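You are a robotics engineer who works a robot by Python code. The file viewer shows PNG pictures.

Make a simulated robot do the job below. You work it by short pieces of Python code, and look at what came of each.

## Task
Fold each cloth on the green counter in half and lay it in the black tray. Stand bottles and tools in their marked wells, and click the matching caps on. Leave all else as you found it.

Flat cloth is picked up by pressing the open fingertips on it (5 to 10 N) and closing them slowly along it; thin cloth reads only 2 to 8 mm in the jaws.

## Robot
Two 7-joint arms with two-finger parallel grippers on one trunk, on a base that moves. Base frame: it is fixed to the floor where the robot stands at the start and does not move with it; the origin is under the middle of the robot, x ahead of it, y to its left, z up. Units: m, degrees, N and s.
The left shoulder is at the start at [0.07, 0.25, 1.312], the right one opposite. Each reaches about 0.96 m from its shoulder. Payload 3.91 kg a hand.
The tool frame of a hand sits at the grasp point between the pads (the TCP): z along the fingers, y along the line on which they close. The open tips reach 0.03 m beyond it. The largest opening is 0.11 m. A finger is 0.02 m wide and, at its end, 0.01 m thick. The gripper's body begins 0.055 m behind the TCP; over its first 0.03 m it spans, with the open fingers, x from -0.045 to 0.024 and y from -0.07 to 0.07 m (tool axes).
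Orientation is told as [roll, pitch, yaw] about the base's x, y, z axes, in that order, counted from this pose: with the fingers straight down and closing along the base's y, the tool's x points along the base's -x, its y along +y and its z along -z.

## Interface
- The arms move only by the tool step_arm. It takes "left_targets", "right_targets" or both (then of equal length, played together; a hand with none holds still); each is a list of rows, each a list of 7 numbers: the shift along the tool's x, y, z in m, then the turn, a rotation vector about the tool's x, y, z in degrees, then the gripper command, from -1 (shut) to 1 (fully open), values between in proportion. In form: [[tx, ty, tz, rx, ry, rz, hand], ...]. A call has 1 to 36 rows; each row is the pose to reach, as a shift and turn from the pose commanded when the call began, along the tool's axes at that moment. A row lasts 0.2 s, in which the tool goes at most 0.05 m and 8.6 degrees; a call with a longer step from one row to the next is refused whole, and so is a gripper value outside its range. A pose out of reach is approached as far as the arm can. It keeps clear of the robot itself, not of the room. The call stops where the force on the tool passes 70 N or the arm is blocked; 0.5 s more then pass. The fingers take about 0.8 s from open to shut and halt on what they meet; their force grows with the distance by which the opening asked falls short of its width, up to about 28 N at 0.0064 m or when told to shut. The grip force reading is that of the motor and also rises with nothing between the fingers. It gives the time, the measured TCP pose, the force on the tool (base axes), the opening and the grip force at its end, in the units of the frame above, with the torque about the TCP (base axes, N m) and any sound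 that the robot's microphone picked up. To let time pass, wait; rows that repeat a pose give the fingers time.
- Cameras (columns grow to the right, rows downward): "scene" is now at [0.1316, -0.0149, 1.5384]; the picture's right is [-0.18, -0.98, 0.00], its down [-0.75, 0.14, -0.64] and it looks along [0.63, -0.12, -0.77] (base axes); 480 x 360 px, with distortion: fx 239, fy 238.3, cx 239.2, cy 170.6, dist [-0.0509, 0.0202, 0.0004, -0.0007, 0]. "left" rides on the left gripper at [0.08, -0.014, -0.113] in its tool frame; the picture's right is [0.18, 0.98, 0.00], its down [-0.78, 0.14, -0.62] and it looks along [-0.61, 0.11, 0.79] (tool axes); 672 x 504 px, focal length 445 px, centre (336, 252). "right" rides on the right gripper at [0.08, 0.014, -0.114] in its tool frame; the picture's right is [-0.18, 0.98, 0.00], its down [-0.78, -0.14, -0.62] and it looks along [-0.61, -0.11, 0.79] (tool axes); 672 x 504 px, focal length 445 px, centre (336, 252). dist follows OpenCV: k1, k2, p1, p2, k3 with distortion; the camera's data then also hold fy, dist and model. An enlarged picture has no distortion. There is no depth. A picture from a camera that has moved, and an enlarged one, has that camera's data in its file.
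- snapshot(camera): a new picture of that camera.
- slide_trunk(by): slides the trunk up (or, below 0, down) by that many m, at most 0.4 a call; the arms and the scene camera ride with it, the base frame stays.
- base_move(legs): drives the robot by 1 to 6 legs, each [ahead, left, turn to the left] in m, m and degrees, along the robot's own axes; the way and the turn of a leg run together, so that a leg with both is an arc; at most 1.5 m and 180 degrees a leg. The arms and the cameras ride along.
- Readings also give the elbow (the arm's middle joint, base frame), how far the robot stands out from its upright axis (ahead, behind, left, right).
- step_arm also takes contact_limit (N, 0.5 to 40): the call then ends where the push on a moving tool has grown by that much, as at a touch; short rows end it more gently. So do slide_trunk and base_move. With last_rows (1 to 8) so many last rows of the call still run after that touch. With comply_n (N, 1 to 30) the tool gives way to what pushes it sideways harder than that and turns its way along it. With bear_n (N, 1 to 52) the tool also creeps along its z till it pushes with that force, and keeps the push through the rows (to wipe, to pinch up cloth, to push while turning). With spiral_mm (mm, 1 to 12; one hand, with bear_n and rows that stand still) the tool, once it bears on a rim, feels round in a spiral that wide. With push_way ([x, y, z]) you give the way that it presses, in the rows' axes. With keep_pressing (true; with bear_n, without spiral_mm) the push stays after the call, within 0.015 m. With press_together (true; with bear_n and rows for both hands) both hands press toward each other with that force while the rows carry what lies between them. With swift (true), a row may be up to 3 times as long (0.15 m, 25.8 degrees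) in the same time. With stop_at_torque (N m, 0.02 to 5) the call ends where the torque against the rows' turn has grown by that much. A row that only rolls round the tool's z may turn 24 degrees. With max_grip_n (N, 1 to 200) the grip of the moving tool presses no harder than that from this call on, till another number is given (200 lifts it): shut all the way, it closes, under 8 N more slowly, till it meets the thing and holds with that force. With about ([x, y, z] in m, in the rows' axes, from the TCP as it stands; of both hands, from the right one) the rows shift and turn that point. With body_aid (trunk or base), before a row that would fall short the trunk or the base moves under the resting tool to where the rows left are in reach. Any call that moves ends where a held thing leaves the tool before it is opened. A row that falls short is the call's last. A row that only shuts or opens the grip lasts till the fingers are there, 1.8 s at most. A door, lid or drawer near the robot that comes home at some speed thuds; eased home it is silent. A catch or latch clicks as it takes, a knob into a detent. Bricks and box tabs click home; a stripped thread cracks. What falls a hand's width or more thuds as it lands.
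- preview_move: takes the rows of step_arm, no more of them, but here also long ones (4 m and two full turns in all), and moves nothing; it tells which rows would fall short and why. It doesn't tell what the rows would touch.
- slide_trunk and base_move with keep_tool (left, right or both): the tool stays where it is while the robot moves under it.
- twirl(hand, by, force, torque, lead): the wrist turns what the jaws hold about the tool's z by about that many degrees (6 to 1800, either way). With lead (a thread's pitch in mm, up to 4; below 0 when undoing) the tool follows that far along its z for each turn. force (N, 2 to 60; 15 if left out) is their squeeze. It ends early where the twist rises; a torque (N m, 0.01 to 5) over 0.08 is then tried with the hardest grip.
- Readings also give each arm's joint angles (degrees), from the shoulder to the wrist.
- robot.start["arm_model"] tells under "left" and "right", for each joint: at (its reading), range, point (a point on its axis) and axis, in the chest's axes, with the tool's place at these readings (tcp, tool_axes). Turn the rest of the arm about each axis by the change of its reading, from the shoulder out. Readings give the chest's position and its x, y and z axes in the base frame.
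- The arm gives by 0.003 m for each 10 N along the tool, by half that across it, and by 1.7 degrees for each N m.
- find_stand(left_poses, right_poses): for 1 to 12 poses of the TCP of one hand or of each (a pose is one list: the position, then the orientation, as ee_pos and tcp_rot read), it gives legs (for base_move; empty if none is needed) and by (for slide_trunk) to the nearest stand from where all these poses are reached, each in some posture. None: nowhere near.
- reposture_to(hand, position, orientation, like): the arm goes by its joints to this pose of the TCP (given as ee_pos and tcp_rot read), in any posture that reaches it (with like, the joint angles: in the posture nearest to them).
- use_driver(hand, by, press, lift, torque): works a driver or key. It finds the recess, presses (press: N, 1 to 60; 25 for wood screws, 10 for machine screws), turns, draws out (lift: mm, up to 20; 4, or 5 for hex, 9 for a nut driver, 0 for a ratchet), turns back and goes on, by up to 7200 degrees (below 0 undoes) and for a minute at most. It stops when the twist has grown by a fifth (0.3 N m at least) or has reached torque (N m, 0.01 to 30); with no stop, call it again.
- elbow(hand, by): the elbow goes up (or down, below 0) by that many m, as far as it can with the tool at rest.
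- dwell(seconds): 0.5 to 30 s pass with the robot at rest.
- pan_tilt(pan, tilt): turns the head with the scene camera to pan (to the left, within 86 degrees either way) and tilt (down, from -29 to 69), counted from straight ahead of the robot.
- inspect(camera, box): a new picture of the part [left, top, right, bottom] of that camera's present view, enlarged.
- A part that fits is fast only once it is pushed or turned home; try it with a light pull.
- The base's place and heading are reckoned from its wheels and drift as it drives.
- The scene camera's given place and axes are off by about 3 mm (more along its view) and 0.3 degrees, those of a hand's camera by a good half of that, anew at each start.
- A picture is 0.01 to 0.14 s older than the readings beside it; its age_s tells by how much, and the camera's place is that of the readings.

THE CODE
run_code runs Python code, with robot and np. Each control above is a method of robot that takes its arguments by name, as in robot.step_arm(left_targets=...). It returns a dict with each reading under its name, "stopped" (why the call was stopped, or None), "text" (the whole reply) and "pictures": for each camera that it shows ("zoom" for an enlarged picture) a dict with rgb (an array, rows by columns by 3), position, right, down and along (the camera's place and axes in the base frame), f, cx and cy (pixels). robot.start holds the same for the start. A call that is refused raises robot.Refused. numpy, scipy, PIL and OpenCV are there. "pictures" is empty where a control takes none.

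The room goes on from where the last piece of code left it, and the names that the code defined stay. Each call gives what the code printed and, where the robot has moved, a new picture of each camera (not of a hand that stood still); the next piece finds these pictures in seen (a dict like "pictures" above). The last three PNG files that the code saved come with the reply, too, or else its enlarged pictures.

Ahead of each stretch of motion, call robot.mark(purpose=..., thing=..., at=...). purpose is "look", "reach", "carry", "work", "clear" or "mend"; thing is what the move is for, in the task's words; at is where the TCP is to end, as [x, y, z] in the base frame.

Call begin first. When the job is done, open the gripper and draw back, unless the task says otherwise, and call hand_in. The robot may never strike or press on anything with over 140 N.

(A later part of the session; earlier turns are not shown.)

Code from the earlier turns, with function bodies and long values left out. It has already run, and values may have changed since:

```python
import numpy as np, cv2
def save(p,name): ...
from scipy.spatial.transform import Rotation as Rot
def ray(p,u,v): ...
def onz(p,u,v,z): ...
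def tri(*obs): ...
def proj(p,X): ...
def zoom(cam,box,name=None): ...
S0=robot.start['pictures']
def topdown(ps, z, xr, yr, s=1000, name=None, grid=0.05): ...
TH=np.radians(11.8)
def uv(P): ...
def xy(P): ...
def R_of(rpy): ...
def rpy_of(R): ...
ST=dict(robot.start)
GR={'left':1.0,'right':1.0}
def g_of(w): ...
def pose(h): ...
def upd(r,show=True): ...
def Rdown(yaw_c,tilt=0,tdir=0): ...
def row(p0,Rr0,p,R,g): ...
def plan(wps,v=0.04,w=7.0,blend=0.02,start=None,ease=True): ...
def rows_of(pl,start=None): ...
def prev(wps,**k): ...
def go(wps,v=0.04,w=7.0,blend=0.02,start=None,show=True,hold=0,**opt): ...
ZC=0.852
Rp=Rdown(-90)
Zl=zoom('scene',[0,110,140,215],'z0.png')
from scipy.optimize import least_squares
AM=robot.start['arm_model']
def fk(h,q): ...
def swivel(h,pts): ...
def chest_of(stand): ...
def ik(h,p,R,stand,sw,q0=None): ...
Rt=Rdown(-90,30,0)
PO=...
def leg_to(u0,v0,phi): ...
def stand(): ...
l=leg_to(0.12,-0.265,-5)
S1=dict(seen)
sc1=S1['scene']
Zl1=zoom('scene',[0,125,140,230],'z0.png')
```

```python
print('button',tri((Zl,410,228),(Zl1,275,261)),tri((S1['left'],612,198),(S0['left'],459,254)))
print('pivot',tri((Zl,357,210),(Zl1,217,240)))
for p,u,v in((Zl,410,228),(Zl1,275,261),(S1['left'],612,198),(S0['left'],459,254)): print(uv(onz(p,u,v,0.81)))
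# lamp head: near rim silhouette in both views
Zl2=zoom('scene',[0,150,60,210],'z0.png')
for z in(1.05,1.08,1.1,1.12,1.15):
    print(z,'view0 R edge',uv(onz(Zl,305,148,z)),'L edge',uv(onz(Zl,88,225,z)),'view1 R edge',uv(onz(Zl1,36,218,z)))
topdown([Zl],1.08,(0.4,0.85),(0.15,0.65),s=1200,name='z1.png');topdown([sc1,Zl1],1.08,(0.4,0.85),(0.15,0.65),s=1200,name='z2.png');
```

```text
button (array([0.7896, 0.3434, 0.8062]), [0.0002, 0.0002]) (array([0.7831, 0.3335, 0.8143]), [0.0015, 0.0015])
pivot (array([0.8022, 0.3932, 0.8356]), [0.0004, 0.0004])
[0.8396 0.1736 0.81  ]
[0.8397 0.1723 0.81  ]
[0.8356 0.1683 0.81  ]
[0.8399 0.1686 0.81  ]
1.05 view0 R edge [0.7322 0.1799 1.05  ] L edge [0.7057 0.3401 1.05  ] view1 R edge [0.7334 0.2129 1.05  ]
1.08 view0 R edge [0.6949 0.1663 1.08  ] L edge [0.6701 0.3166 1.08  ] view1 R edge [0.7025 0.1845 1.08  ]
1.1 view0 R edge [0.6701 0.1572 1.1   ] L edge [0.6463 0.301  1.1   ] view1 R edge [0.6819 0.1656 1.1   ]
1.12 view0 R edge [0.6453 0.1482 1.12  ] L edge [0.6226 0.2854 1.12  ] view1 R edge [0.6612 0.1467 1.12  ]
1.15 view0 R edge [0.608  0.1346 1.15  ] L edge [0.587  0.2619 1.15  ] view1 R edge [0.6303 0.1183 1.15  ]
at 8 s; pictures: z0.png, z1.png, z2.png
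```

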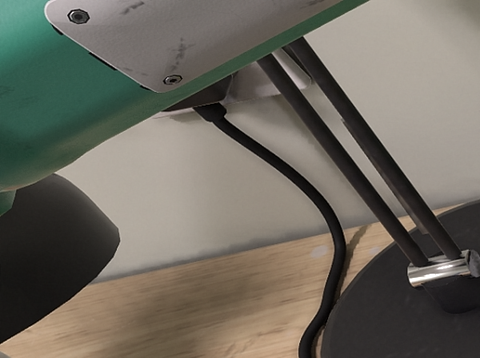

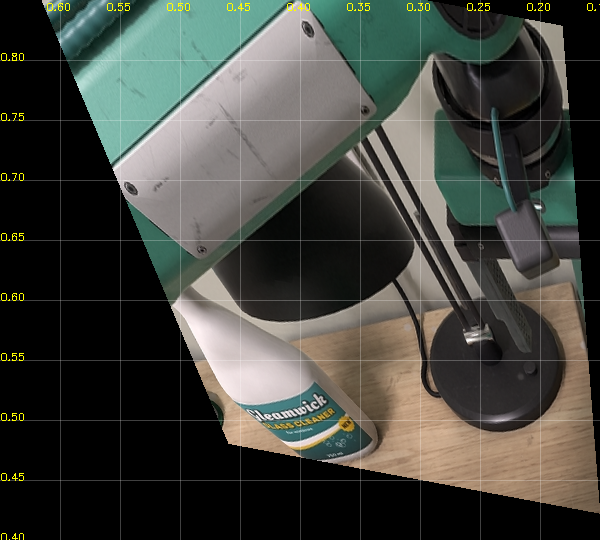

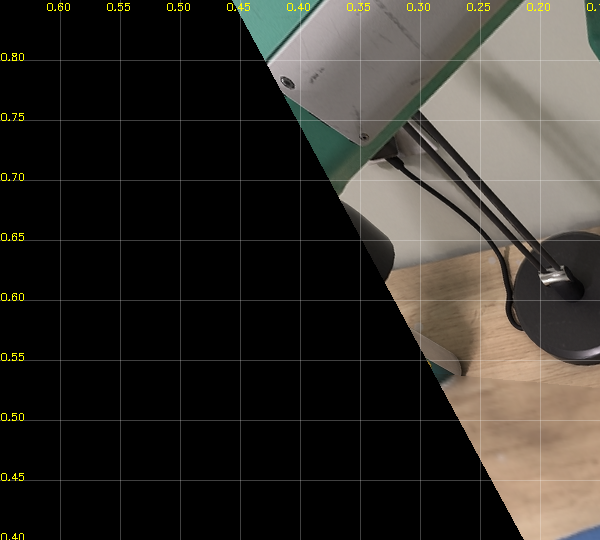

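```python
LAMP=np.array([0.645,0.225])
def clear(h,pts):
    seg=[pts[1]+(pts[3]-pts[1])*t for t in np.linspace(0,1,8)]+[pts[3]+(pts[5]-pts[3])*t for t in np.linspace(0,1,10)]
    U=np.array([uv(p) for p in seg])
    du=np.clip(LAMP[0]-U[:,0],0,None);dl=np.hypot(du,U[:,1]-LAMP[1])-0.078
    dz=np.clip(U[:,2]-1.24,0,None);dl=np.hypot(np.clip(dl,0,None),dz)
    return round(float(dl.min()-0.06),3),round(float((U[:,1]+0.98).min()-0.07),3)
def chk(h,path,R,st=None,sws=(60,77,90)):
    st=st or stand()
    for p in path:
        s=''
        for sw in sws:
            q,e,sw_,pts=ik(h,xy(p),R,st,sw,ST[h+'_joint angles'])
            s+=f' | e={e*1000:.0f} sw={sw_:.0f} elb={uv(pts[3]).round(2)} lamp,wall={clear(h,pts)}'
        print(h,np.round(p,3),s,q.round(0))
chk('left',[[.70,-.129,1.09],[.65,-.10,1.09],[.617,-.06,1.05],[.617,-.035,.98],[.617,-.035,.88]],Rp)
chk('right',[[.51,-.51,1.1],[.617,-.215,.98],[.617,-.215,.88]],Rp)
```

```text
left [ 0.7   -0.129  1.09 ]  | e=0 sw=60 elb=[0.53 0.17 1.15] lamp,wall=(-0.012, 0.781) | e=0 sw=77 elb=[0.54 0.2  1.23] lamp,wall=(-0.034, 0.781) | e=0 sw=90 elb=[0.55 0.21 1.29] lamp,wall=(-0.004, 0.781) [ 87.  38. -91. 100.  87. -88. -21.]
left [ 0.65 -0.1   1.09]  | e=0 sw=60 elb=[0.5  0.21 1.14] lamp,wall=(-0.004, 0.81) | e=0 sw=77 elb=[0.52 0.24 1.23] lamp,wall=(-0.023, 0.81) | e=0 sw=90 elb=[0.52 0.25 1.29] lamp,wall=(-0.001, 0.81) [ 86.  44. -91. 111.  87. -88. -17.]
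left [ 0.617 -0.06   1.05 ]  | e=0 sw=60 elb=[0.46 0.25 1.11] lamp,wall=(0.018, 0.85) | e=0 sw=77 elb=[0.48 0.28 1.2 ] lamp,wall=(-0.004, 0.85) | e=0 sw=90 elb=[0.49 0.29 1.27] lamp,wall=(-0.009, 0.85) [ 81.  51. -91. 118.  82. -86. -17.]
left [ 0.617 -0.035  0.98 ]  | e=0 sw=60 elb=[0.42 0.26 1.08] lamp,wall=(0.031, 0.875) | e=0 sw=77 elb=[0.45 0.29 1.17] lamp,wall=(0.007, 0.875) | e=0 sw=90 elb=[0.47 0.3  1.23] lamp,wall=(-0.007, 0.875) [ 72.  54. -90. 115.  74. -81. -21.]
left [ 0.617 -0.035  0.88 ]  | e=0 sw=60 elb=[0.39 0.25 1.05] lamp,wall=(0.047, 0.875) | e=0 sw=77 elb=[0.43 0.28 1.12] lamp,wall=(0.018, 0.875) | e=0 sw=90 elb=[0.46 0.28 1.18] lamp,wall=(0.0, 0.875) [ 61.  50. -91. 108.  65. -74. -23.]
right [ 0.51 -0.51  1.1 ]  | e=0 sw=64 elb=[ 0.32 -0.8   1.15] lamp,wall=(0.611, 0.113) | e=0 sw=77 elb=[ 0.32 -0.82  1.22] lamp,wall=(0.611, 0.086) | e=0 sw=90 elb=[ 0.33 -0.83  1.3 ] lamp,wall=(0.611, 0.077) [ 86.  58. -90. 129. -93.  89. -26.]
right [ 0.617 -0.215  0.98 ]  | e=0 sw=60 elb=[ 0.48 -0.55  1.11] lamp,wall=(0.303, 0.357) | e=0 sw=77 elb=[ 0.51 -0.57  1.18] lamp,wall=(0.303, 0.341) | e=0 sw=90 elb=[ 0.52 -0.57  1.24] lamp,wall=(0.303, 0.343) [  79.    9.  -98.   92. -101.   80.  -12.]
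right [ 0.617 -0.215  0.88 ]  | e=0 sw=60 elb=[ 0.45 -0.55  1.07] lamp,wall=(0.303, 0.363) | e=0 sw=77 elb=[ 0.49 -0.56  1.13] lamp,wall=(0.303, 0.353) | e=0 sw=90 elb=[ 0.51 -0.55  1.18] lamp,wall=(0.303, 0.358) [  72.    7. -104.   85. -107.   73.  -14.]
at 8 s; pictures: none, as the robot has not moved
```

```python
robot.mark(purpose='mend',thing='clear the left forearm from the lamp',at=list(xy([0.655,-0.165,1.09])))
r=upd(robot.base_move(legs=[leg_to(0.055,-0.26,-6.4)]));print(stand())
if not r['stopped']:
    robot.mark(purpose='reach',thing='yellow cloth',at=list(xy([0.617,-0.037,0.882])))
    g=g_of(0.05)
    r=go({'left':[(xy([0.617,-0.06,1.06]),Rdown(-60),0.4),(xy([0.617,-0.037,0.96]),Rp,g)],
          'right':[(xy([0.58,-0.30,1.06]),Rdown(-60),0.4),(xy([0.617,-0.217,0.96]),Rp,g)]},v=0.035,w=7)
    print(stand())
```

```text
t 9.5 stopped: None
  left p [ 0.6781 -0.0276  1.0899] uv [ 0.6581 -0.1657] rot [0.1, 0.1, 6.0] F [0.9, -0.2, 0.1] w 0.11 gf 0.0 elb_uv [0.4999 0.1683 1.232 ] q [75.3, 36.3, -74.8, 100.6, 79.4, -98.4, 62.5]
  right p [ 0.5695 -0.4384  1.1045] uv [ 0.4678 -0.5456] rot [0.1, -0.1, 5.4] F [-0.1, 1.1, -0.2] w 0.11 gf 0.0 elb_uv [ 0.2794 -0.8632  1.249 ] q [72.4, 58.0, -72.5, 129.5, -95.9, 97.5, -110.3]
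   ['the left forearm leant on something, up to 9 N', 'stops so far: 1']
(np.float64(0.0536), np.float64(-0.2557), np.float64(-6.2), 1.3114)
t 13.6 stopped: None
  left p [0.6093 0.0897 0.9612] uv [ 0.6148 -0.0368] rot [0.0, -0.1, -78.2] F [0.3, -0.1, -0.3] w 0.0496 gf 0.1 elb_uv [0.4132 0.2712 1.2089] q [65.1, 54.4, -82.5, 108.3, 72.1, -82.2, -29.4]
  right p [ 0.6475 -0.0861  0.9615] uv [ 0.6162 -0.2167] rot [0.2, 0.0, -78.2] F [0.1, 0.5, 0.1] w 0.0496 gf 0.2 elb_uv [ 0.4591 -0.5557  1.1429] q [64.7, 3.4, -80.7, 81.1, -116.6, 92.9, -21.5]
   ["left joints allow a turn about the tool's z of: [140.0, -220.0]", "right joints allow a turn about the tool's z of: [220.0, -150.0]", 'stops so far: 1']
(np.float64(0.0538), np.float64(-0.2555), np.float64(-6.2), 1.3112)
at 14 s; pictures: scene, right, left
```

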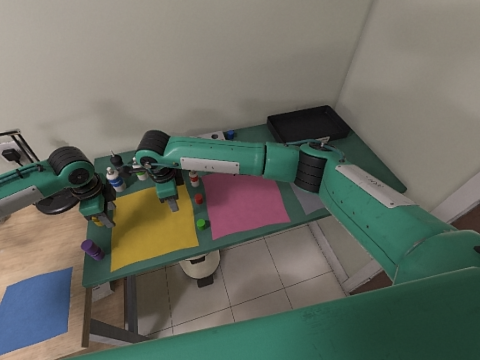

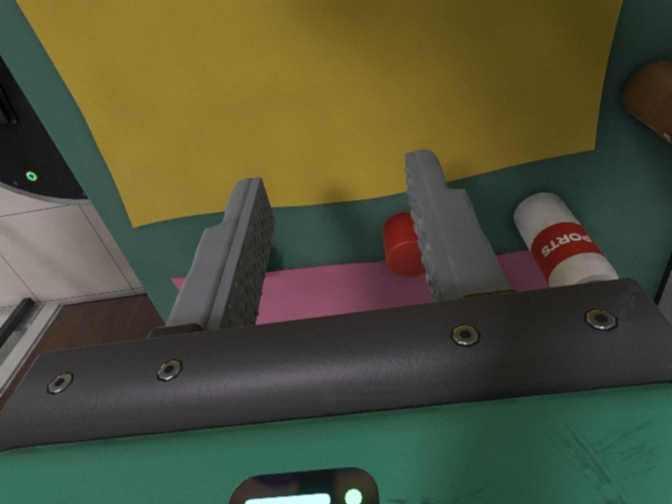

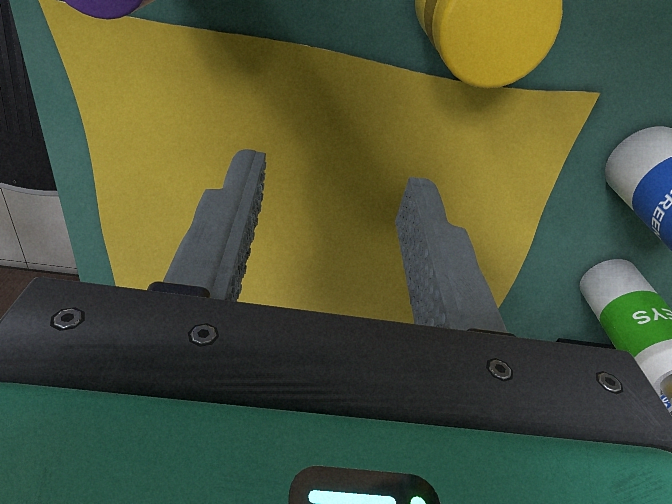

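```python
S2=dict(seen)
print('L FL',uv(onz(S2['left'],600,93,ZC)),'L near edge',uv(onz(S2['left'],41,0,ZC)),uv(onz(S2['left'],95,190,ZC)),'far edge',uv(onz(S2['left'],545,205,ZC)))
print('R NR',uv(onz(S2['right'],133,227,ZC)),'FR',uv(onz(S2['right'],595,150,ZC)),'near',uv(onz(S2['right'],80,108,ZC)),'far',uv(onz(S2['right'],615,30,ZC)))
print(tri((S2['left'],600,93),(S1['left'],492,110),(S0['left'],301,203)),tri((S2['right'],133,227),(S0['right'],463,136)))
Zt2=zoom('scene',[260,92,360,167],'z0.png')
Zl3=zoom('scene',[0,115,140,235],'z1.png')
```

```text
L FL [ 0.7425 -0.0059  0.852 ] L near edge [ 0.4785 -0.0125  0.852 ] [ 0.4876 -0.1081  0.852 ] far edge [ 0.7458 -0.0716  0.852 ]
R NR [ 0.482  -0.2667  0.852 ] FR [ 0.7501 -0.2646  0.852 ] near [ 0.4887 -0.1936  0.852 ] far [ 0.7489 -0.2043  0.852 ]
(array([0.7218, 0.1487, 0.8619]), [0.0019, 0.0005, 0.002]) (array([ 0.5325, -0.1506,  0.8662]), [0.0023, 0.0023])
at 14 s; pictures: z0.png, z1.png
```

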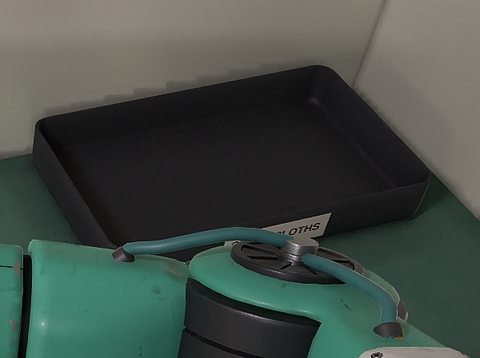

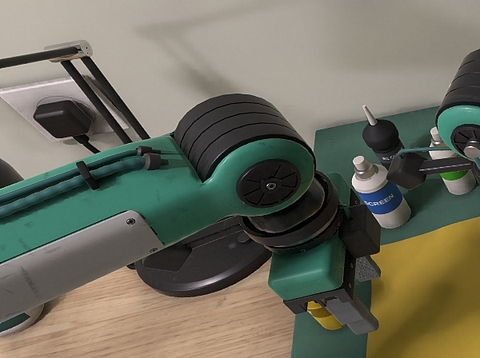

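```python
for z in(0.858,): print('bottom BL',uv(onz(Zt2,33,165,z)),'bottom FR',uv(onz(Zt2,416,216,z)),'bottom front',uv(onz(Zt2,330,233,z)), 'bottom left',uv(onz(Zt2,80,243,z)))
for z in(0.89,0.895,0.90): print(z,'rim BL',uv(onz(Zt2,36,119,z)),'BR',uv(onz(Zt2,325,65,z)),'FR',uv(onz(Zt2,432,178,z)),'front',uv(onz(Zt2,230,219,z)),'left',uv(onz(Zt2,112,240,z)))
print('inner BR floor',uv(onz(Zt2,314,99,0.861)))
print('wall',uv(onz(Zt2,0,158,0.858)),uv(onz(Zt2,479,221,0.858)),uv(onz(Zt2,435,176,0.858)))
robot.mark(purpose='reach',thing='yellow cloth',at=list(xy([0.614,-0.04,0.888])))
r=go({'left':[(xy([0.614,-0.040,0.905]),Rp,None)],'right':[(xy([0.617,-0.222,0.905]),Rp,None)]},v=0.025,blend=0.01,show=False)
r=go({'left':[(xy([0.614,-0.040,0.875]),Rp,None)],'right':[(xy([0.617,-0.222,0.875]),Rp,None)]},v=0.003,blend=0.0,contact_limit=3)
print(r['text'])
```

```text
bottom BL [ 0.9429 -0.6424  0.858 ] bottom FR [ 0.7761 -0.9478  0.858 ] bottom front [ 0.7787 -0.8615  0.858 ] bottom left [ 0.8313 -0.6434  0.858 ]
0.89 rim BL [ 0.969  -0.6524  0.89  ] BR [ 0.9669 -0.9572  0.89  ] FR [ 0.7878 -0.9589  0.89  ] front [ 0.7913 -0.7613  0.89  ] left [ 0.7965 -0.6537  0.89  ]
0.895 rim BL [ 0.9629 -0.6496  0.895 ] BR [ 0.9609 -0.952   0.895 ] FR [ 0.7832 -0.9536  0.895 ] front [ 0.7866 -0.7576  0.895 ] left [ 0.7918 -0.6508  0.895 ]
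0.9 rim BL [ 0.9569 -0.6467  0.9   ] BR [ 0.9548 -0.9468  0.9   ] FR [ 0.7785 -0.9484  0.9   ] front [ 0.7819 -0.7539  0.9   ] left [ 0.7871 -0.648   0.9   ]
inner BR floor [ 0.9538 -0.9466  0.861 ]
wall [ 0.9616 -0.6162  0.858 ] [ 0.7538 -0.9983  0.858 ] [ 0.8192 -0.9966  0.858 ]
t 16.9 stopped: stopped in row 7 (right hand): the force on the tool changed by as much as was asked; the commanded pose now lies on the row's line, as far along as the tool got
  left p [0.6099 0.0863 0.8926] uv [ 0.6147 -0.0402] rot [0.0, -0.1, -78.2] F [0.3, -0.3, -0.5] w 0.0496 gf 0.0 elb_uv [0.4154 0.2584 1.1831] q [60.6, 51.7, -85.9, 103.1, 67.4, -75.8, -30.0]
  right p [ 0.6489 -0.0908  0.8933] uv [ 0.6166 -0.2216] rot [0.0, -0.1, -78.2] F [0.3, 0.1, 0.8] w 0.0496 gf 0.0 elb_uv [ 0.4455 -0.552   1.1171] q [60.6, 3.0, -84.1, 76.0, -119.7, 86.7, -24.1]
   ["left joints allow a turn about the tool's z of: [140.0, -210.0]", "right joints allow a turn about the tool's z of: [220.0, -150.0]", 'stops so far: 1', "stopped in row 7 (right hand): the force on the tool changed by as much as was asked; the commanded pose now lies on the row's line, as far along as the tool got"]
clock: 16.9
left_ee_pos: [0.6099, 0.0863, 0.8926]
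left_tcp_rot: [0.0, -0.1, -78.2]
left_ft_force: [0.3, -0.3, -0.5]
left_torque: [0.04, 0.05, 0.0]
left_width: 0.0496
left_finger_force: 0.0
left_joint angles: [60.6, 51.7, -85.9, 103.1, 67.4, -75.8, -30.0]
left_elbow: [0.3538, 0.3379, 1.1831]
right_ee_pos: [0.6489, -0.0908, 0.8933]
right_tcp_rot: [0.0, -0.1, -78.2]
right_ft_force: [0.3, 0.1, 0.8]
right_torque: [-0.1, 0.06, -0.01]
right_width: 0.0496
right_finger_force: 0.0
right_joint angles: [60.6, 3.0, -84.1, 76.0, -119.7, 86.7, -24.1]
right_elbow: [0.549, -0.4492, 1.1171]
left joints allow a turn about the tool's z of: [140.0, -210.0]
right joints allow a turn about the tool's z of: [220.0, -150.0]
trunk travel left (down, up): [-0.746, 0.194]
robot x, y, heading: [0.1049, -0.2391, 5.6]
stands out: [0.61, 0.29, 0.63, 0.32]
chest position: [0.1124, -0.2367, 1.3111]
chest axes: [[0.9954, 0.0954, -0.0039], [-0.0954, 0.9954, -0.0014], [0.0038, 0.0017, 1.0]]
head pan, tilt: [-10.7, 49.8]
stops so far: 1
stopped in row 7 (right hand): the force on the tool changed by as much as was asked; the commanded pose now lies on the row's line, as far along as the tool got
at 17 s; pictures: scene, right, left
```

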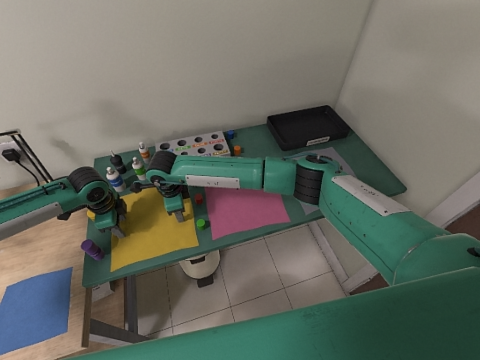

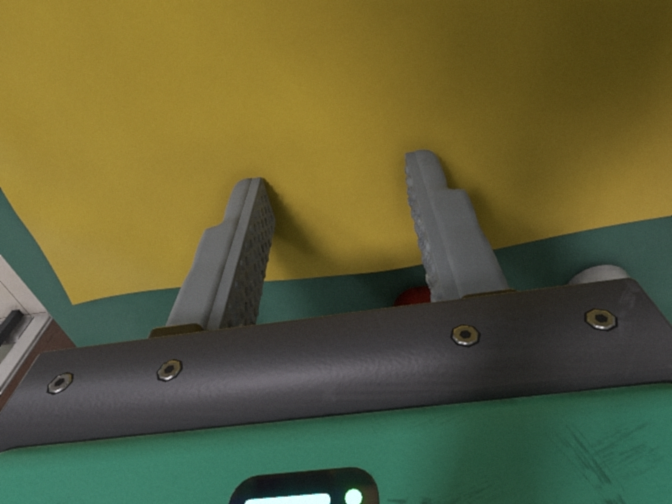

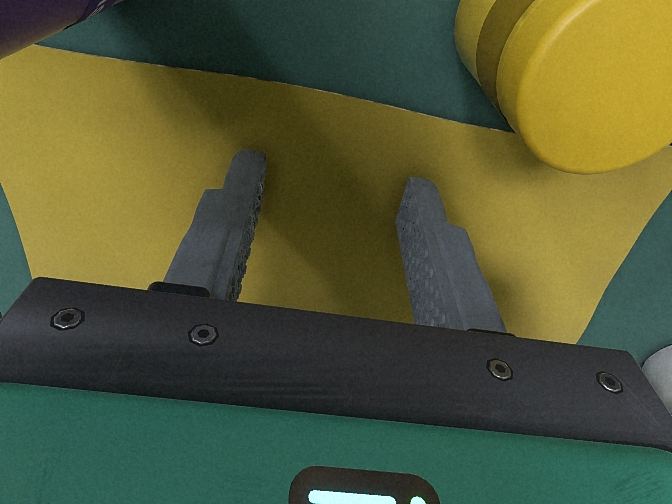

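```python
ZC=0.862
robot.mark(purpose='work',thing='yellow cloth',at=ST['left_ee_pos'])
def still(gs): return [[0,0,0,0,0,0,float(g)] for g in gs]
g=GR['left']
r=upd(robot.step_arm(left_targets=still([g]*4),right_targets=still([g]*4),bear_n=7))
```

```text
t 17.8 stopped: None
  left p [0.6094 0.0868 0.8905] uv [ 0.6143 -0.0397] rot [0.1, 0.0, -78.2] F [-0.9, 0.4, 9.6] w 0.0496 gf 0.2 elb_uv [0.4155 0.2584 1.1819] q [60.3, 51.5, -85.9, 102.8, 67.2, -75.5, -30.1]
  right p [ 0.6487 -0.091   0.893 ] uv [ 0.6164 -0.2217] rot [0.2, 0.1, -78.2] F [1.8, 1.1, 7.0] w 0.0496 gf 0.1 elb_uv [ 0.4455 -0.552   1.1171] q [60.6, 3.1, -84.1, 75.8, -119.8, 86.4, -24.2]
   ["left joints allow a turn about the tool's z of: [140.0, -210.0]", "right joints allow a turn about the tool's z of: [220.0, -150.0]", 'stops so far: 1']
at 18 s; pictures: scene
```

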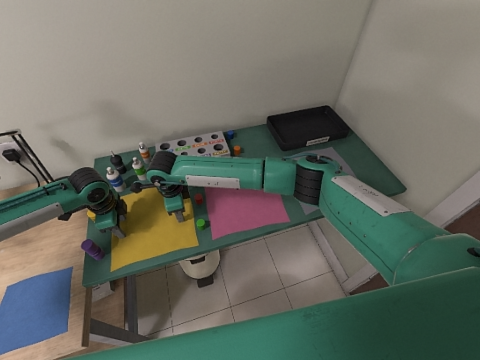

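```python
gs=list(np.linspace(g,-1,10)[1:])+[-1,-1]
r=upd(robot.step_arm(left_targets=still(gs),right_targets=still(gs),bear_n=7));GR['left']=GR['right']=-1
```

```text
t 20.2 stopped: stopped in row 4 (left hand): the held thing left the tool; the commanded pose is now the measured one
  left p [0.6109 0.0865 0.8909] uv [ 0.6157 -0.0403] rot [0.1, 0.0, -78.1] F [0.0, 0.3, 1.0] w 0.0256 gf 0.1 elb_uv [0.4164 0.2573 1.1819] q [60.4, 51.4, -85.8, 102.8, 67.2, -75.7, -30.0]
  right p [ 0.649  -0.0909  0.8932] uv [ 0.6167 -0.2217] rot [0.1, 0.2, -78.2] F [0.9, 0.7, 1.8] w 0.0278 gf 0.1 elb_uv [ 0.4454 -0.553   1.1158] q [60.6, 3.2, -84.0, 76.1, -119.6, 86.4, -24.1]
   ["left joints allow a turn about the tool's z of: [140.0, -210.0]", "right joints allow a turn about the tool's z of: [220.0, -150.0]", 'stops so far: 1', 'stopped in row 4 (left hand): the held thing left the tool; the commanded pose is now the measured one']
at 20 s; pictures: scene, right, left
```

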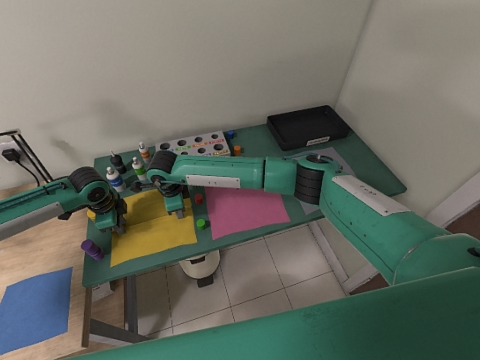

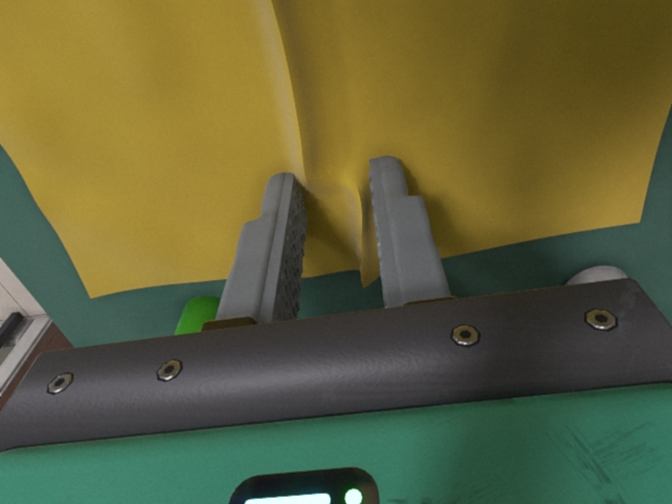

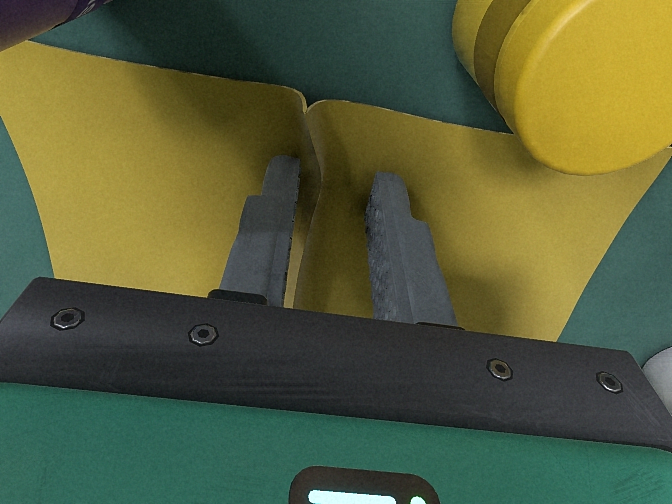

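```python
g=g_of(0.026)
gs=[g,g]+list(np.linspace(g,-1,5)[1:])+[-1]
r=upd(robot.step_arm(left_targets=still(gs),right_targets=still(gs),bear_n=7))
```

```text
t 27.4 stopped: None
  left p [0.6094 0.0857 0.8906] uv [ 0.614  -0.0407] rot [0.0, -0.1, -78.2] F [-2.3, -1.5, 6.7] w 0.0072 gf 4.1 elb_uv [0.4155 0.2578 1.181 ] q [60.2, 51.4, -85.7, 102.7, 67.3, -75.6, -30.2]
  right p [ 0.6493 -0.0899  0.893 ] uv [ 0.6172 -0.2208] rot [0.5, 0.3, -78.1] F [1.5, 1.6, 8.0] w 0.0025 gf 27.9 elb_uv [ 0.4455 -0.5518  1.117 ] q [60.7, 3.1, -84.3, 75.9, -119.8, 85.9, -24.2]
   ["left joints allow a turn about the tool's z of: [140.0, -210.0]", "right joints allow a turn about the tool's z of: [220.0, -150.0]", 'stops so far: 1']
at 27 s; pictures: scene, right, left
```

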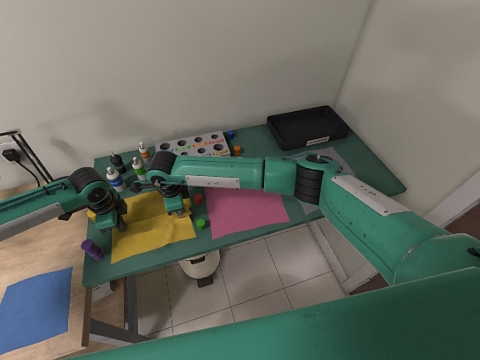

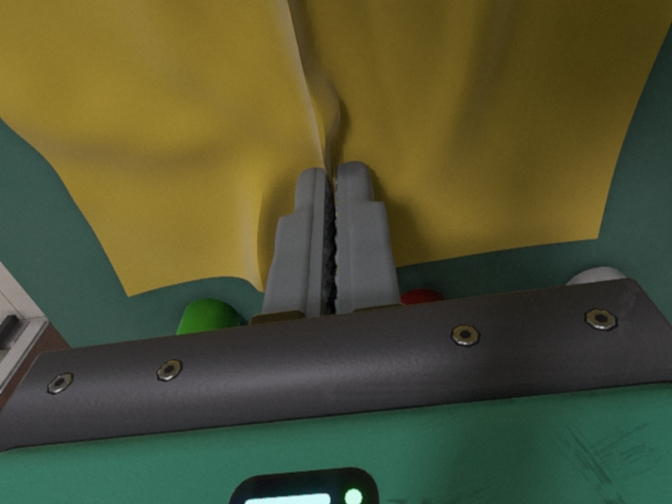

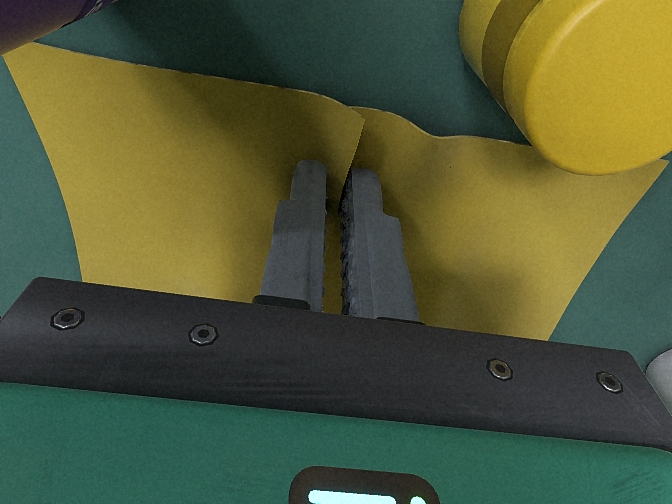

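```python
r=upd(robot.step_arm(left_targets=still([-1,-1]),right_targets=still([-1,-1])))
if ST['left_finger_force']>15:
    robot.mark(purpose='work',thing='yellow cloth: fold by lifting its midline',at=list(xy([0.615,-0.04,1.04])))
    r=go({'left':[(xy([0.615,-0.041,0.95]),Rp,-1)],'right':[(xy([0.616,-0.221,0.95]),Rp,-1)]},v=0.015,blend=0.01)
```

```text
t 27.8 stopped: None
  left p [0.6094 0.0856 0.8906] uv [ 0.614  -0.0408] rot [-0.1, -0.1, -78.2] F [-2.6, -1.2, 7.1] w 0.0072 gf 3.7 elb_uv [0.4155 0.2578 1.181 ] q [60.2, 51.4, -85.7, 102.7, 67.3, -75.7, -30.2]
  right p [ 0.6493 -0.0899  0.893 ] uv [ 0.6172 -0.2208] rot [0.5, 0.3, -78.1] F [1.8, 1.7, 6.0] w 0.0025 gf 27.7 elb_uv [ 0.4467 -0.5519  1.1169] q [60.7, 3.1, -84.3, 75.9, -119.8, 86.0, -24.1]
   ["left joints allow a turn about the tool's z of: [140.0, -210.0]", "right joints allow a turn about the tool's z of: [220.0, -150.0]", 'stops so far: 1']
at 28 s; pictures: scene
```

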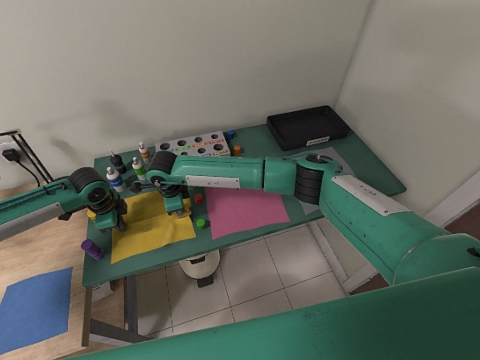

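```python
r=upd(robot.step_arm(left_targets=still([-1,-1,-1]),max_grip_n=27))
zoom('left',[240,90,440,240],'z0.png');
```

```text
t 28.5 stopped: None
  left p [0.6094 0.0856 0.8906] uv [ 0.614  -0.0408] rot [-0.1, -0.1, -78.2] F [-2.5, -1.3, 7.2] w 0.0072 gf 4.1 elb_uv [0.4155 0.2578 1.181 ] q [60.2, 51.4, -85.7, 102.7, 67.3, -75.6, -30.1]
  right p [ 0.6493 -0.0899  0.893 ] uv [ 0.6172 -0.2208] rot [0.5, 0.3, -78.1] F [1.8, 2.0, 5.9] w 0.0025 gf 28.3 elb_uv [ 0.4467 -0.5519  1.1169] q [60.7, 3.1, -84.3, 75.9, -119.8, 86.0, -24.1]
   ["left joints allow a turn about the tool's z of: [140.0, -210.0]", 'stops so far: 1']
at 29 s; pictures: scene, z0.png
```

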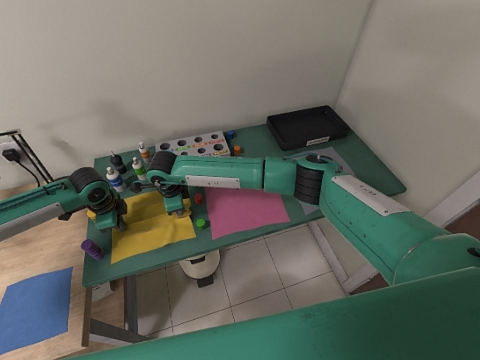

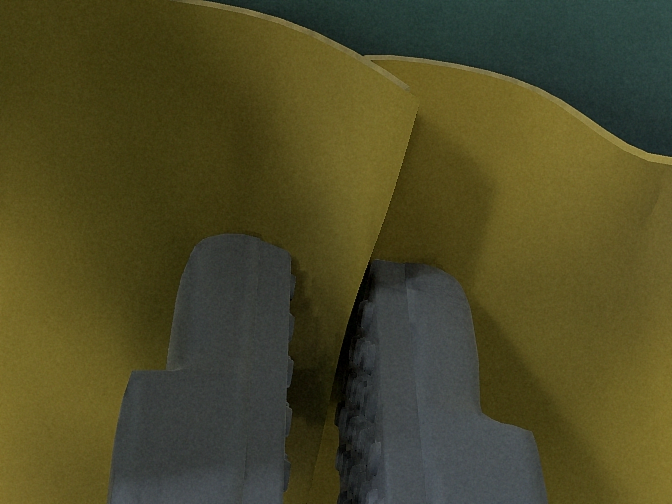

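```python
r=upd(robot.step_arm(left_targets=[[0,0,-0.0007,0,0,0,-1],[0,0,-0.0014,0,0,0,-1],[0,0,-0.0014,0,0,0,-1],[0,0,-0.0014,0,0,0,-1]],max_grip_n=200))
zoom('left',[240,90,440,240],'z0.png');
```

```text
t 29.9 stopped: None
  left p [0.6102 0.0861 0.8908] uv [ 0.6149 -0.0405] rot [0.3, -0.1, -78.2] F [-0.9, -1.7, 2.1] w 0.0022 gf 25.0 elb_uv [0.4156 0.2584 1.1811] q [60.2, 51.5, -85.7, 103.0, 66.9, -75.6, -30.0]
  right p [ 0.6494 -0.0899  0.893 ] uv [ 0.6173 -0.2208] rot [0.4, 0.3, -78.1] F [1.4, 1.6, 6.1] w 0.0025 gf 27.8 elb_uv [ 0.4464 -0.5532  1.117 ] q [60.7, 3.1, -84.3, 76.0, -119.8, 86.0, -24.1]
   ["left joints allow a turn about the tool's z of: [140.0, -210.0]", 'stops so far: 1']
at 30 s; pictures: scene, left, z0.png
```

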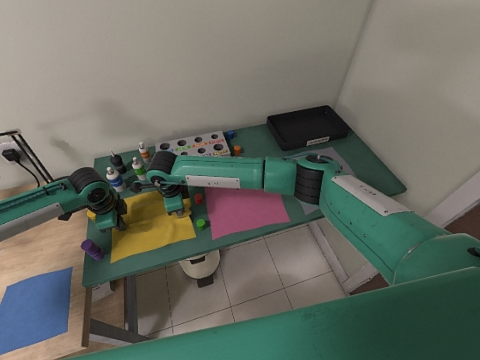

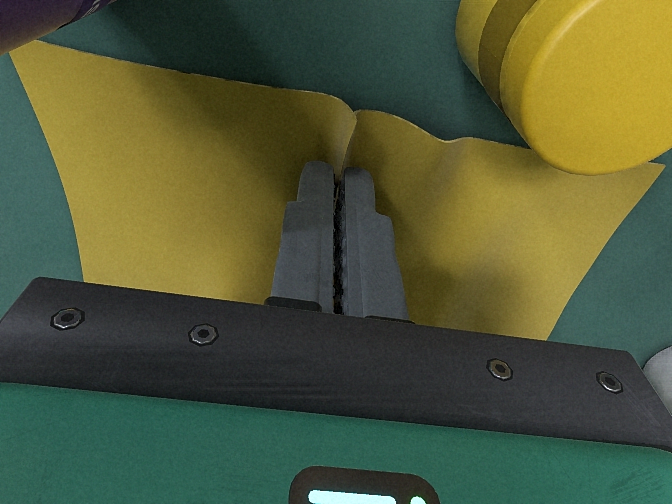

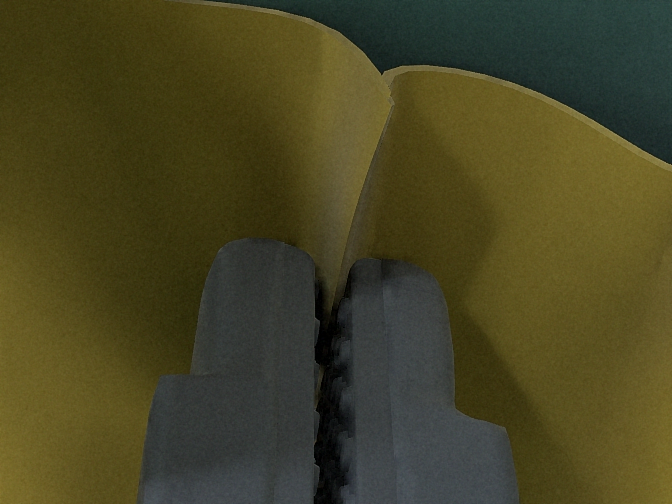

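```python
robot.mark(purpose='work',thing='yellow cloth: fold by lifting its midline',at=list(xy([0.612,-0.04,1.05])))
r=go({'left':[(xy([0.612,-0.041,1.05]),Rp,-1)],'right':[(xy([0.613,-0.221,1.05]),Rp,-1)]},v=0.018,blend=0.012)
zoom('scene',[70,130,230,250],'z0.png');
```

```text
t 32.7 stopped: None
  left p [0.6082 0.0851 1.0489] uv [ 0.6127 -0.0411] rot [0.0, -0.2, -78.1] F [0.4, -1.6, -0.2] w 0.0022 gf 25.4 elb_uv [0.4185 0.2774 1.242 ] q [72.4, 55.7, -78.9, 112.7, 79.4, -90.2, -27.6]
  right p [ 0.6458 -0.0917  1.0465] uv [ 0.6134 -0.2218] rot [-0.3, 0.0, -78.1] F [-0.5, 2.4, -0.3] w 0.0024 gf 28.3 elb_uv [ 0.4741 -0.5626  1.1831] q [70.5, 4.1, -76.5, 85.8, -110.5, 99.9, -18.9]
   ["left joints allow a turn about the tool's z of: [140.0, -200.0]", "right joints allow a turn about the tool's z of: [200.0, -150.0]", 'stops so far: 1']
at 33 s; pictures: scene, right, left, z0.png
```

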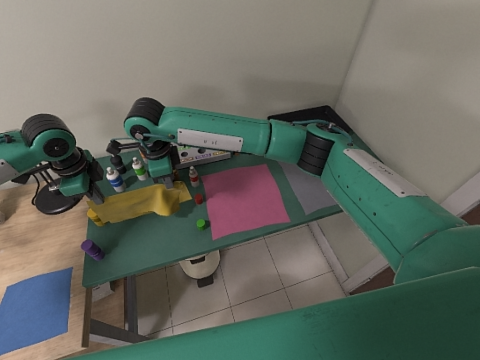

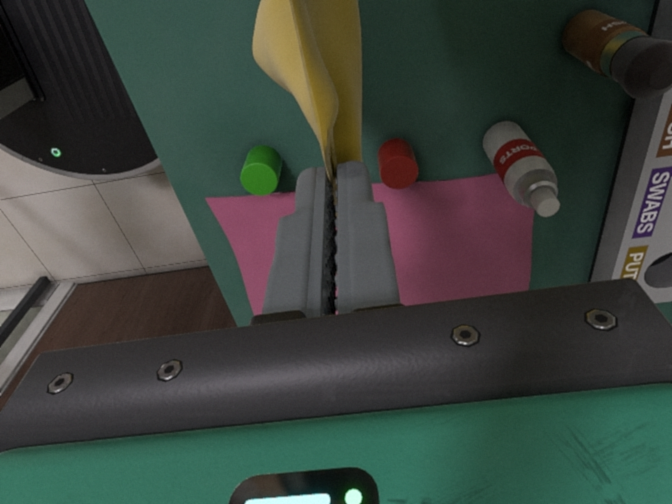

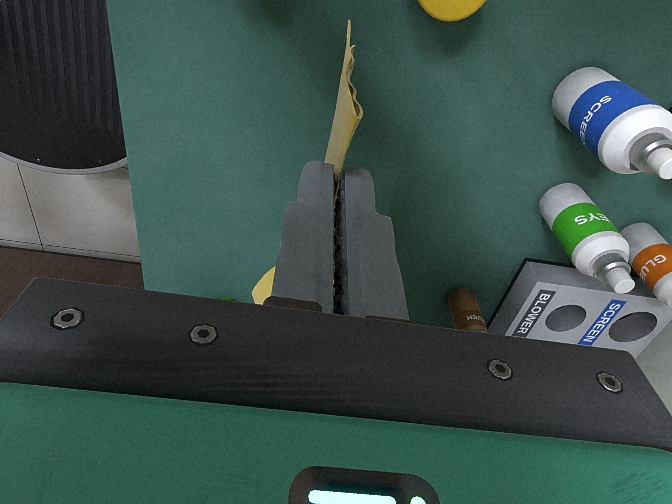

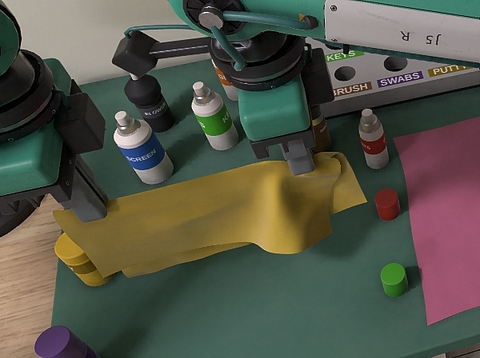

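```python
def tipuv(u,v,z,R): return xy([u,v,z])-0.03*R[:,2]
for T in[(0.23,-0.29,-28,1.311),(0.23,-0.27,-30,1.311)]:
    print(T)
    for nm,(u,vl,z,t) in dict(mid=(0.68,-0.55,1.05,15),over=(0.86,-0.707,1.03,40),touch=(0.925,-0.707,0.965,40),rel=(0.835,-0.707,0.885,35),greyup=(0.66,-0.64,0.98,10),grey=(0.614,-0.64,0.862,0),pink=(0.614,-0.335,0.862,0)).items():
        R=Rdown(-90,t,0);s=nm
        for h,vv,sws in(('left',vl,(80,)),('right',vl-0.18,(60,80))):
            for sw in sws:
                q,e,sw_,pts=ik(h,tipuv(u,vv,z,R),R,T,sw,ST[h+'_joint angles'])
                s+=f' | {h} e={e*1000:.0f} sw={sw_:.0f} elb={uv(pts[3]).round(2)} {clear(h,pts)} q4={q[3]:.0f} q2={q[1]:.0f}'
        print(s)
for h in AM: print(swivel(h,fk(h,ST[h+'_joint angles'])[2]))
```

```text
(0.23, -0.29, -28, 1.311)
mid | left e=0 sw=80 elb=[ 0.78 -0.22  1.23] (0.248, 0.36) q4=105 q2=13 | right e=0 sw=60 elb=[ 0.31 -0.88  1.14] (0.766, 0.032) q4=108 q2=38 | right e=0 sw=80 elb=[ 0.3  -0.91  1.23] (0.766, -0.004) q4=108 q2=45
over | left e=0 sw=80 elb=[ 0.72 -0.34  1.22] (0.272, 0.203) q4=59 q2=-6 | right e=0 sw=60 elb=[ 0.35 -0.86  1.15] (0.766, 0.023) q4=70 q2=32 | right e=0 sw=80 elb=[ 0.35 -0.89  1.22] (0.766, 0.019) q4=70 q2=37
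touch | left e=0 sw=80 elb=[ 0.7  -0.35  1.2 ] (0.272, 0.203) q4=42 q2=-9 | right e=0 sw=60 elb=[ 0.42 -0.82  1.15] (0.766, 0.023) q4=47 q2=21 | right e=0 sw=80 elb=[ 0.42 -0.84  1.2 ] (0.766, 0.023) q4=47 q2=24
rel | left e=0 sw=80 elb=[ 0.69 -0.35  1.16] (0.272, 0.203) q4=48 q2=-10 | right e=0 sw=60 elb=[ 0.34 -0.84  1.1 ] (0.766, 0.023) q4=62 q2=29 | right e=0 sw=80 elb=[ 0.35 -0.87  1.15] (0.766, 0.023) q4=62 q2=33
greyup | left e=0 sw=80 elb=[ 0.75 -0.29  1.21] (0.267, 0.27) q4=86 q2=2 | right e=0 sw=60 elb=[ 0.27 -0.88  1.11] (0.766, 0.03) q4=97 q2=42 | right e=0 sw=80 elb=[ 0.26 -0.92  1.2 ] (0.766, -0.008) q4=97 q2=49
grey | left e=0 sw=80 elb=[ 0.72 -0.29  1.15] (0.268, 0.27) q4=79 q2=-0 | right e=0 sw=60 elb=[ 0.25 -0.85  1.07] (0.766, 0.056) q4=91 q2=39 | right e=0 sw=80 elb=[ 0.26 -0.9   1.15] (0.766, 0.011) q4=91 q2=46
pink | left e=0 sw=80 elb=[0.75 0.01 1.13] (0.082, 0.575) q4=126 q2=42 | right e=0 sw=60 elb=[ 0.36 -0.79  1.06] (0.603, 0.123) q4=106 q2=21 | right e=0 sw=80 elb=[ 0.41 -0.82  1.14] (0.603, 0.091) q4=106 q2=22
(0.23, -0.27, -30, 1.311)
mid | left e=0 sw=80 elb=[ 0.79 -0.22  1.23] (0.238, 0.36) q4=103 q2=13 | right e=0 sw=60 elb=[ 0.3  -0.86  1.14] (0.752, 0.052) q4=104 q2=37 | right e=0 sw=80 elb=[ 0.29 -0.89  1.23] (0.752, 0.017) q4=104 q2=43
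over | left e=0 sw=80 elb=[ 0.72 -0.34  1.22] (0.258, 0.203) q4=56 q2=-7 | right e=0 sw=60 elb=[ 0.35 -0.84  1.16] (0.752, 0.023) q4=65 q2=30 | right e=0 sw=80 elb=[ 0.35 -0.87  1.22] (0.752, 0.023) q4=65 q2=34
touch | left e=0 sw=80 elb=[ 0.69 -0.35  1.2 ] (0.258, 0.203) q4=38 q2=-10 | right e=0 sw=60 elb=[ 0.43 -0.79  1.17] (0.752, 0.023) q4=39 q2=17 | right e=0 sw=80 elb=[ 0.43 -0.8   1.2 ] (0.752, 0.023) q4=39 q2=19
rel | left e=0 sw=80 elb=[ 0.68 -0.35  1.16] (0.258, 0.203) q4=45 q2=-11 | right e=0 sw=60 elb=[ 0.35 -0.81  1.11] (0.752, 0.023) q4=56 q2=26 | right e=0 sw=80 elb=[ 0.35 -0.84  1.16] (0.752, 0.023) q4=56 q2=30
greyup | left e=0 sw=80 elb=[ 0.75 -0.29  1.21] (0.255, 0.27) q4=84 q2=1 | right e=0 sw=60 elb=[ 0.26 -0.86  1.12] (0.752, 0.051) q4=94 q2=40 | right e=0 sw=80 elb=[ 0.26 -0.9   1.2 ] (0.752, 0.015) q4=94 q2=47
grey | left e=0 sw=80 elb=[ 0.72 -0.29  1.15] (0.255, 0.27) q4=76 q2=-1 | right e=0 sw=60 elb=[ 0.24 -0.83  1.07] (0.752, 0.076) q4=87 q2=38 | right e=0 sw=80 elb=[ 0.25 -0.88  1.15] (0.752, 0.034) q4=87 q2=44
pink | left e=0 sw=80 elb=[0.76 0.   1.13] (0.087, 0.575) q4=125 q2=42 | right e=0 sw=60 elb=[ 0.35 -0.77  1.06] (0.603, 0.139) q4=105 q2=21 | right e=0 sw=80 elb=[ 0.39 -0.8   1.14] (0.603, 0.105) q4=105 q2=22
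84.17336344974692
68.46022880362159
at 33 s; pictures: none, as the robot has not moved
```

```python
SEP=0.178
def pair(u,v,z,tilt=0,yaw=0,g=None,sep=None):
    """u,v,z: midpoint of the two fingertips (counter frame)"""
    s=(sep or SEP)/2;R=Rdown(-90+yaw,tilt,yaw);d=np.array([-np.sin(np.radians(yaw)),np.cos(np.radians(yaw))])*s
    return (tipuv(u+d[0],v+d[1],z,R),R,g),(tipuv(u-d[0],v-d[1],z,R),R,g)
def pw(L): return {'left':[a for a,b in L],'right':[b for a,b in L]}
robot.mark(purpose='carry',thing='yellow cloth',at=list(pair(0.835,-0.797,0.885,35)[0][0]))
r=go(pw([pair(0.575,-0.22,1.045),pair(0.555,-0.39,1.045)]),v=0.03,blend=0.03)
if not r['stopped']:
    T=(0.23,-0.265,-30);l=leg_to(*T);print(l)
    r=upd(robot.base_move(legs=[l]));print(stand(),ST['stands out'])
```

```text
t 38.2 stopped: None
  left p [ 0.6048 -0.1815  1.0725] uv [ 0.5549 -0.3013] rot [0.0, 0.3, -78.1] F [0.6, -0.1, 0.1] w 0.0022 gf 24.7 elb_uv [0.5348 0.0659 1.2211] q [75.8, 20.8, -81.1, 107.0, 78.1, -97.7, 0.8]
  right p [ 0.6403 -0.3555  1.0748] uv [ 0.5541 -0.4789] rot [-0.1, 0.0, -78.6] F [0.0, 1.2, -0.3] w 0.0024 gf 28.2 elb_uv [ 0.365  -0.7955  1.2158] q [71.2, 41.7, -73.9, 113.9, -101.7, 98.6, -26.7]
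   ["left joints allow a turn about the tool's z of: [170.0, -170.0]", "right joints allow a turn about the tool's z of: [200.0, -140.0]", 'stops so far: 1']
[0.17167549206101562, 0.04604416544631572, -23.799999999999997]
t 40.8 stopped: None
  left p [ 0.7636 -0.3556  1.0732] uv [ 0.6747 -0.5042] rot [0.1, 0.3, -101.5] F [0.3, -0.3, 0.1] w 0.0022 gf 25.2 elb_uv [ 0.8024 -0.1593  1.221 ] q [75.8, 20.8, -81.0, 107.0, 78.1, -97.7, 0.8]
  right p [ 0.7273 -0.5295  1.0751] uv [ 0.6036 -0.667 ] rot [0.0, 0.0, -101.9] F [0.2, 0.7, -0.1] w 0.0024 gf 28.0 elb_uv [ 0.3048 -0.8829  1.2161] q [71.2, 41.7, -73.9, 113.8, -101.7, 98.5, -26.7]
   ['stops so far: 1']
(np.float64(0.2357), np.float64(-0.2673), np.float64(-29.9), 1.3111) [0.58, 0.29, 0.44, 0.58]
at 41 s; pictures: scene, right, left
```

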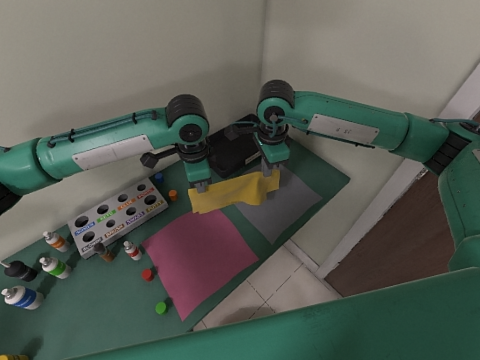

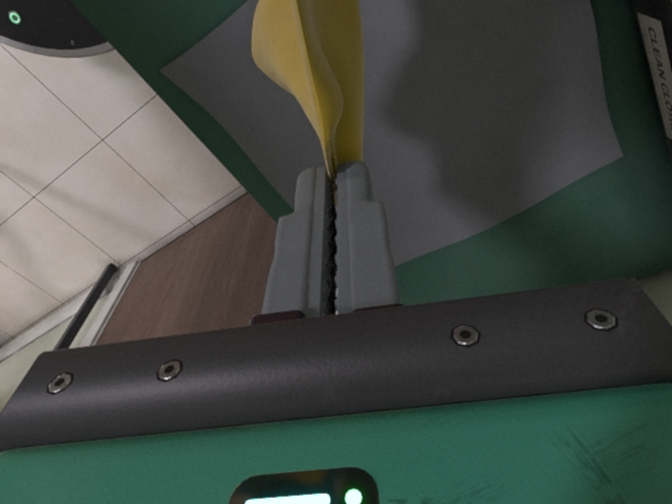

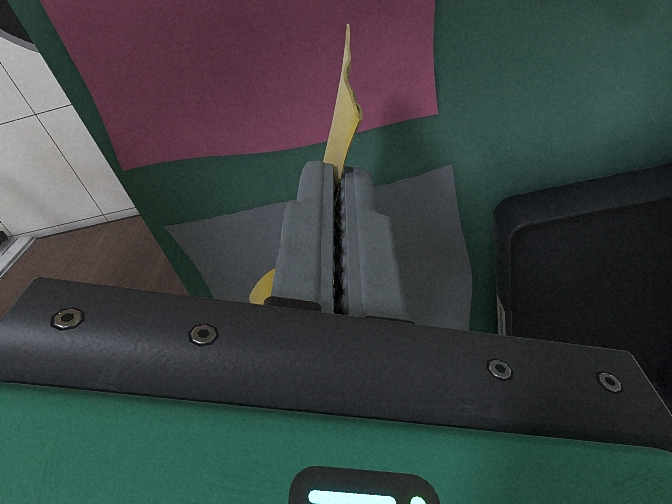

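```python
S3=dict(seen)
Z31=zoom('scene',[170,100,320,212],'z0.png')
Z32=zoom('scene',[330,90,480,290],'z1.png')
im=topdown([S3['scene'],Z31,S3['left']],0.898,(0.7,1.2),(-0.9,-0.3),s=1400,name='z2.png')
print('left cam tray rim FL',uv(onz(S3['left'],495,206,0.898)),uv(onz(S3['left'],510,196,0.898)),uv(onz(S3['left'],671,163,0.898)),uv(onz(S3['left'],497,300,0.898)))
print('pink',[uv(onz(S3['left'],u,v,ZC))[:2] for u,v in((122,170),(437,114))],'grey',[uv(onz(S3['left'],u,v,ZC))[:2] for u,v in((164,226),(453,165))],[uv(onz(S3['right'],u,v,ZC))[:2] for u,v in((160,70),(623,155))])
print('counter corner',uv(onz(S3['scene'],351,178,ZC)),'floor line',uv(onz(S3['scene'],283,243,0)),uv(onz(S3['scene'],318,275,0)),uv(onz(S3['scene'],340,295,0)))
```

```text
left cam tray rim FL [ 0.7711 -0.6272  0.898 ] [ 0.7821 -0.6208  0.898 ] [ 0.8935 -0.619   0.898 ] [ 0.7715 -0.728   0.898 ]
pink [array([ 0.4884, -0.5493]), array([ 0.7398, -0.5606])] grey [array([ 0.4965, -0.6071]), array([ 0.7485, -0.6053])] [array([ 0.4953, -0.6067]), array([ 0.7511, -0.857 ])]
counter corner [ 0.4837 -0.9976  0.862 ] floor line [ 0.6474 -0.9903 -0.    ] [ 0.3612 -1.0024  0.    ] [ 0.2026 -1.0095  0.    ]
at 44 s; pictures: z0.png, z1.png, z2.png
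```

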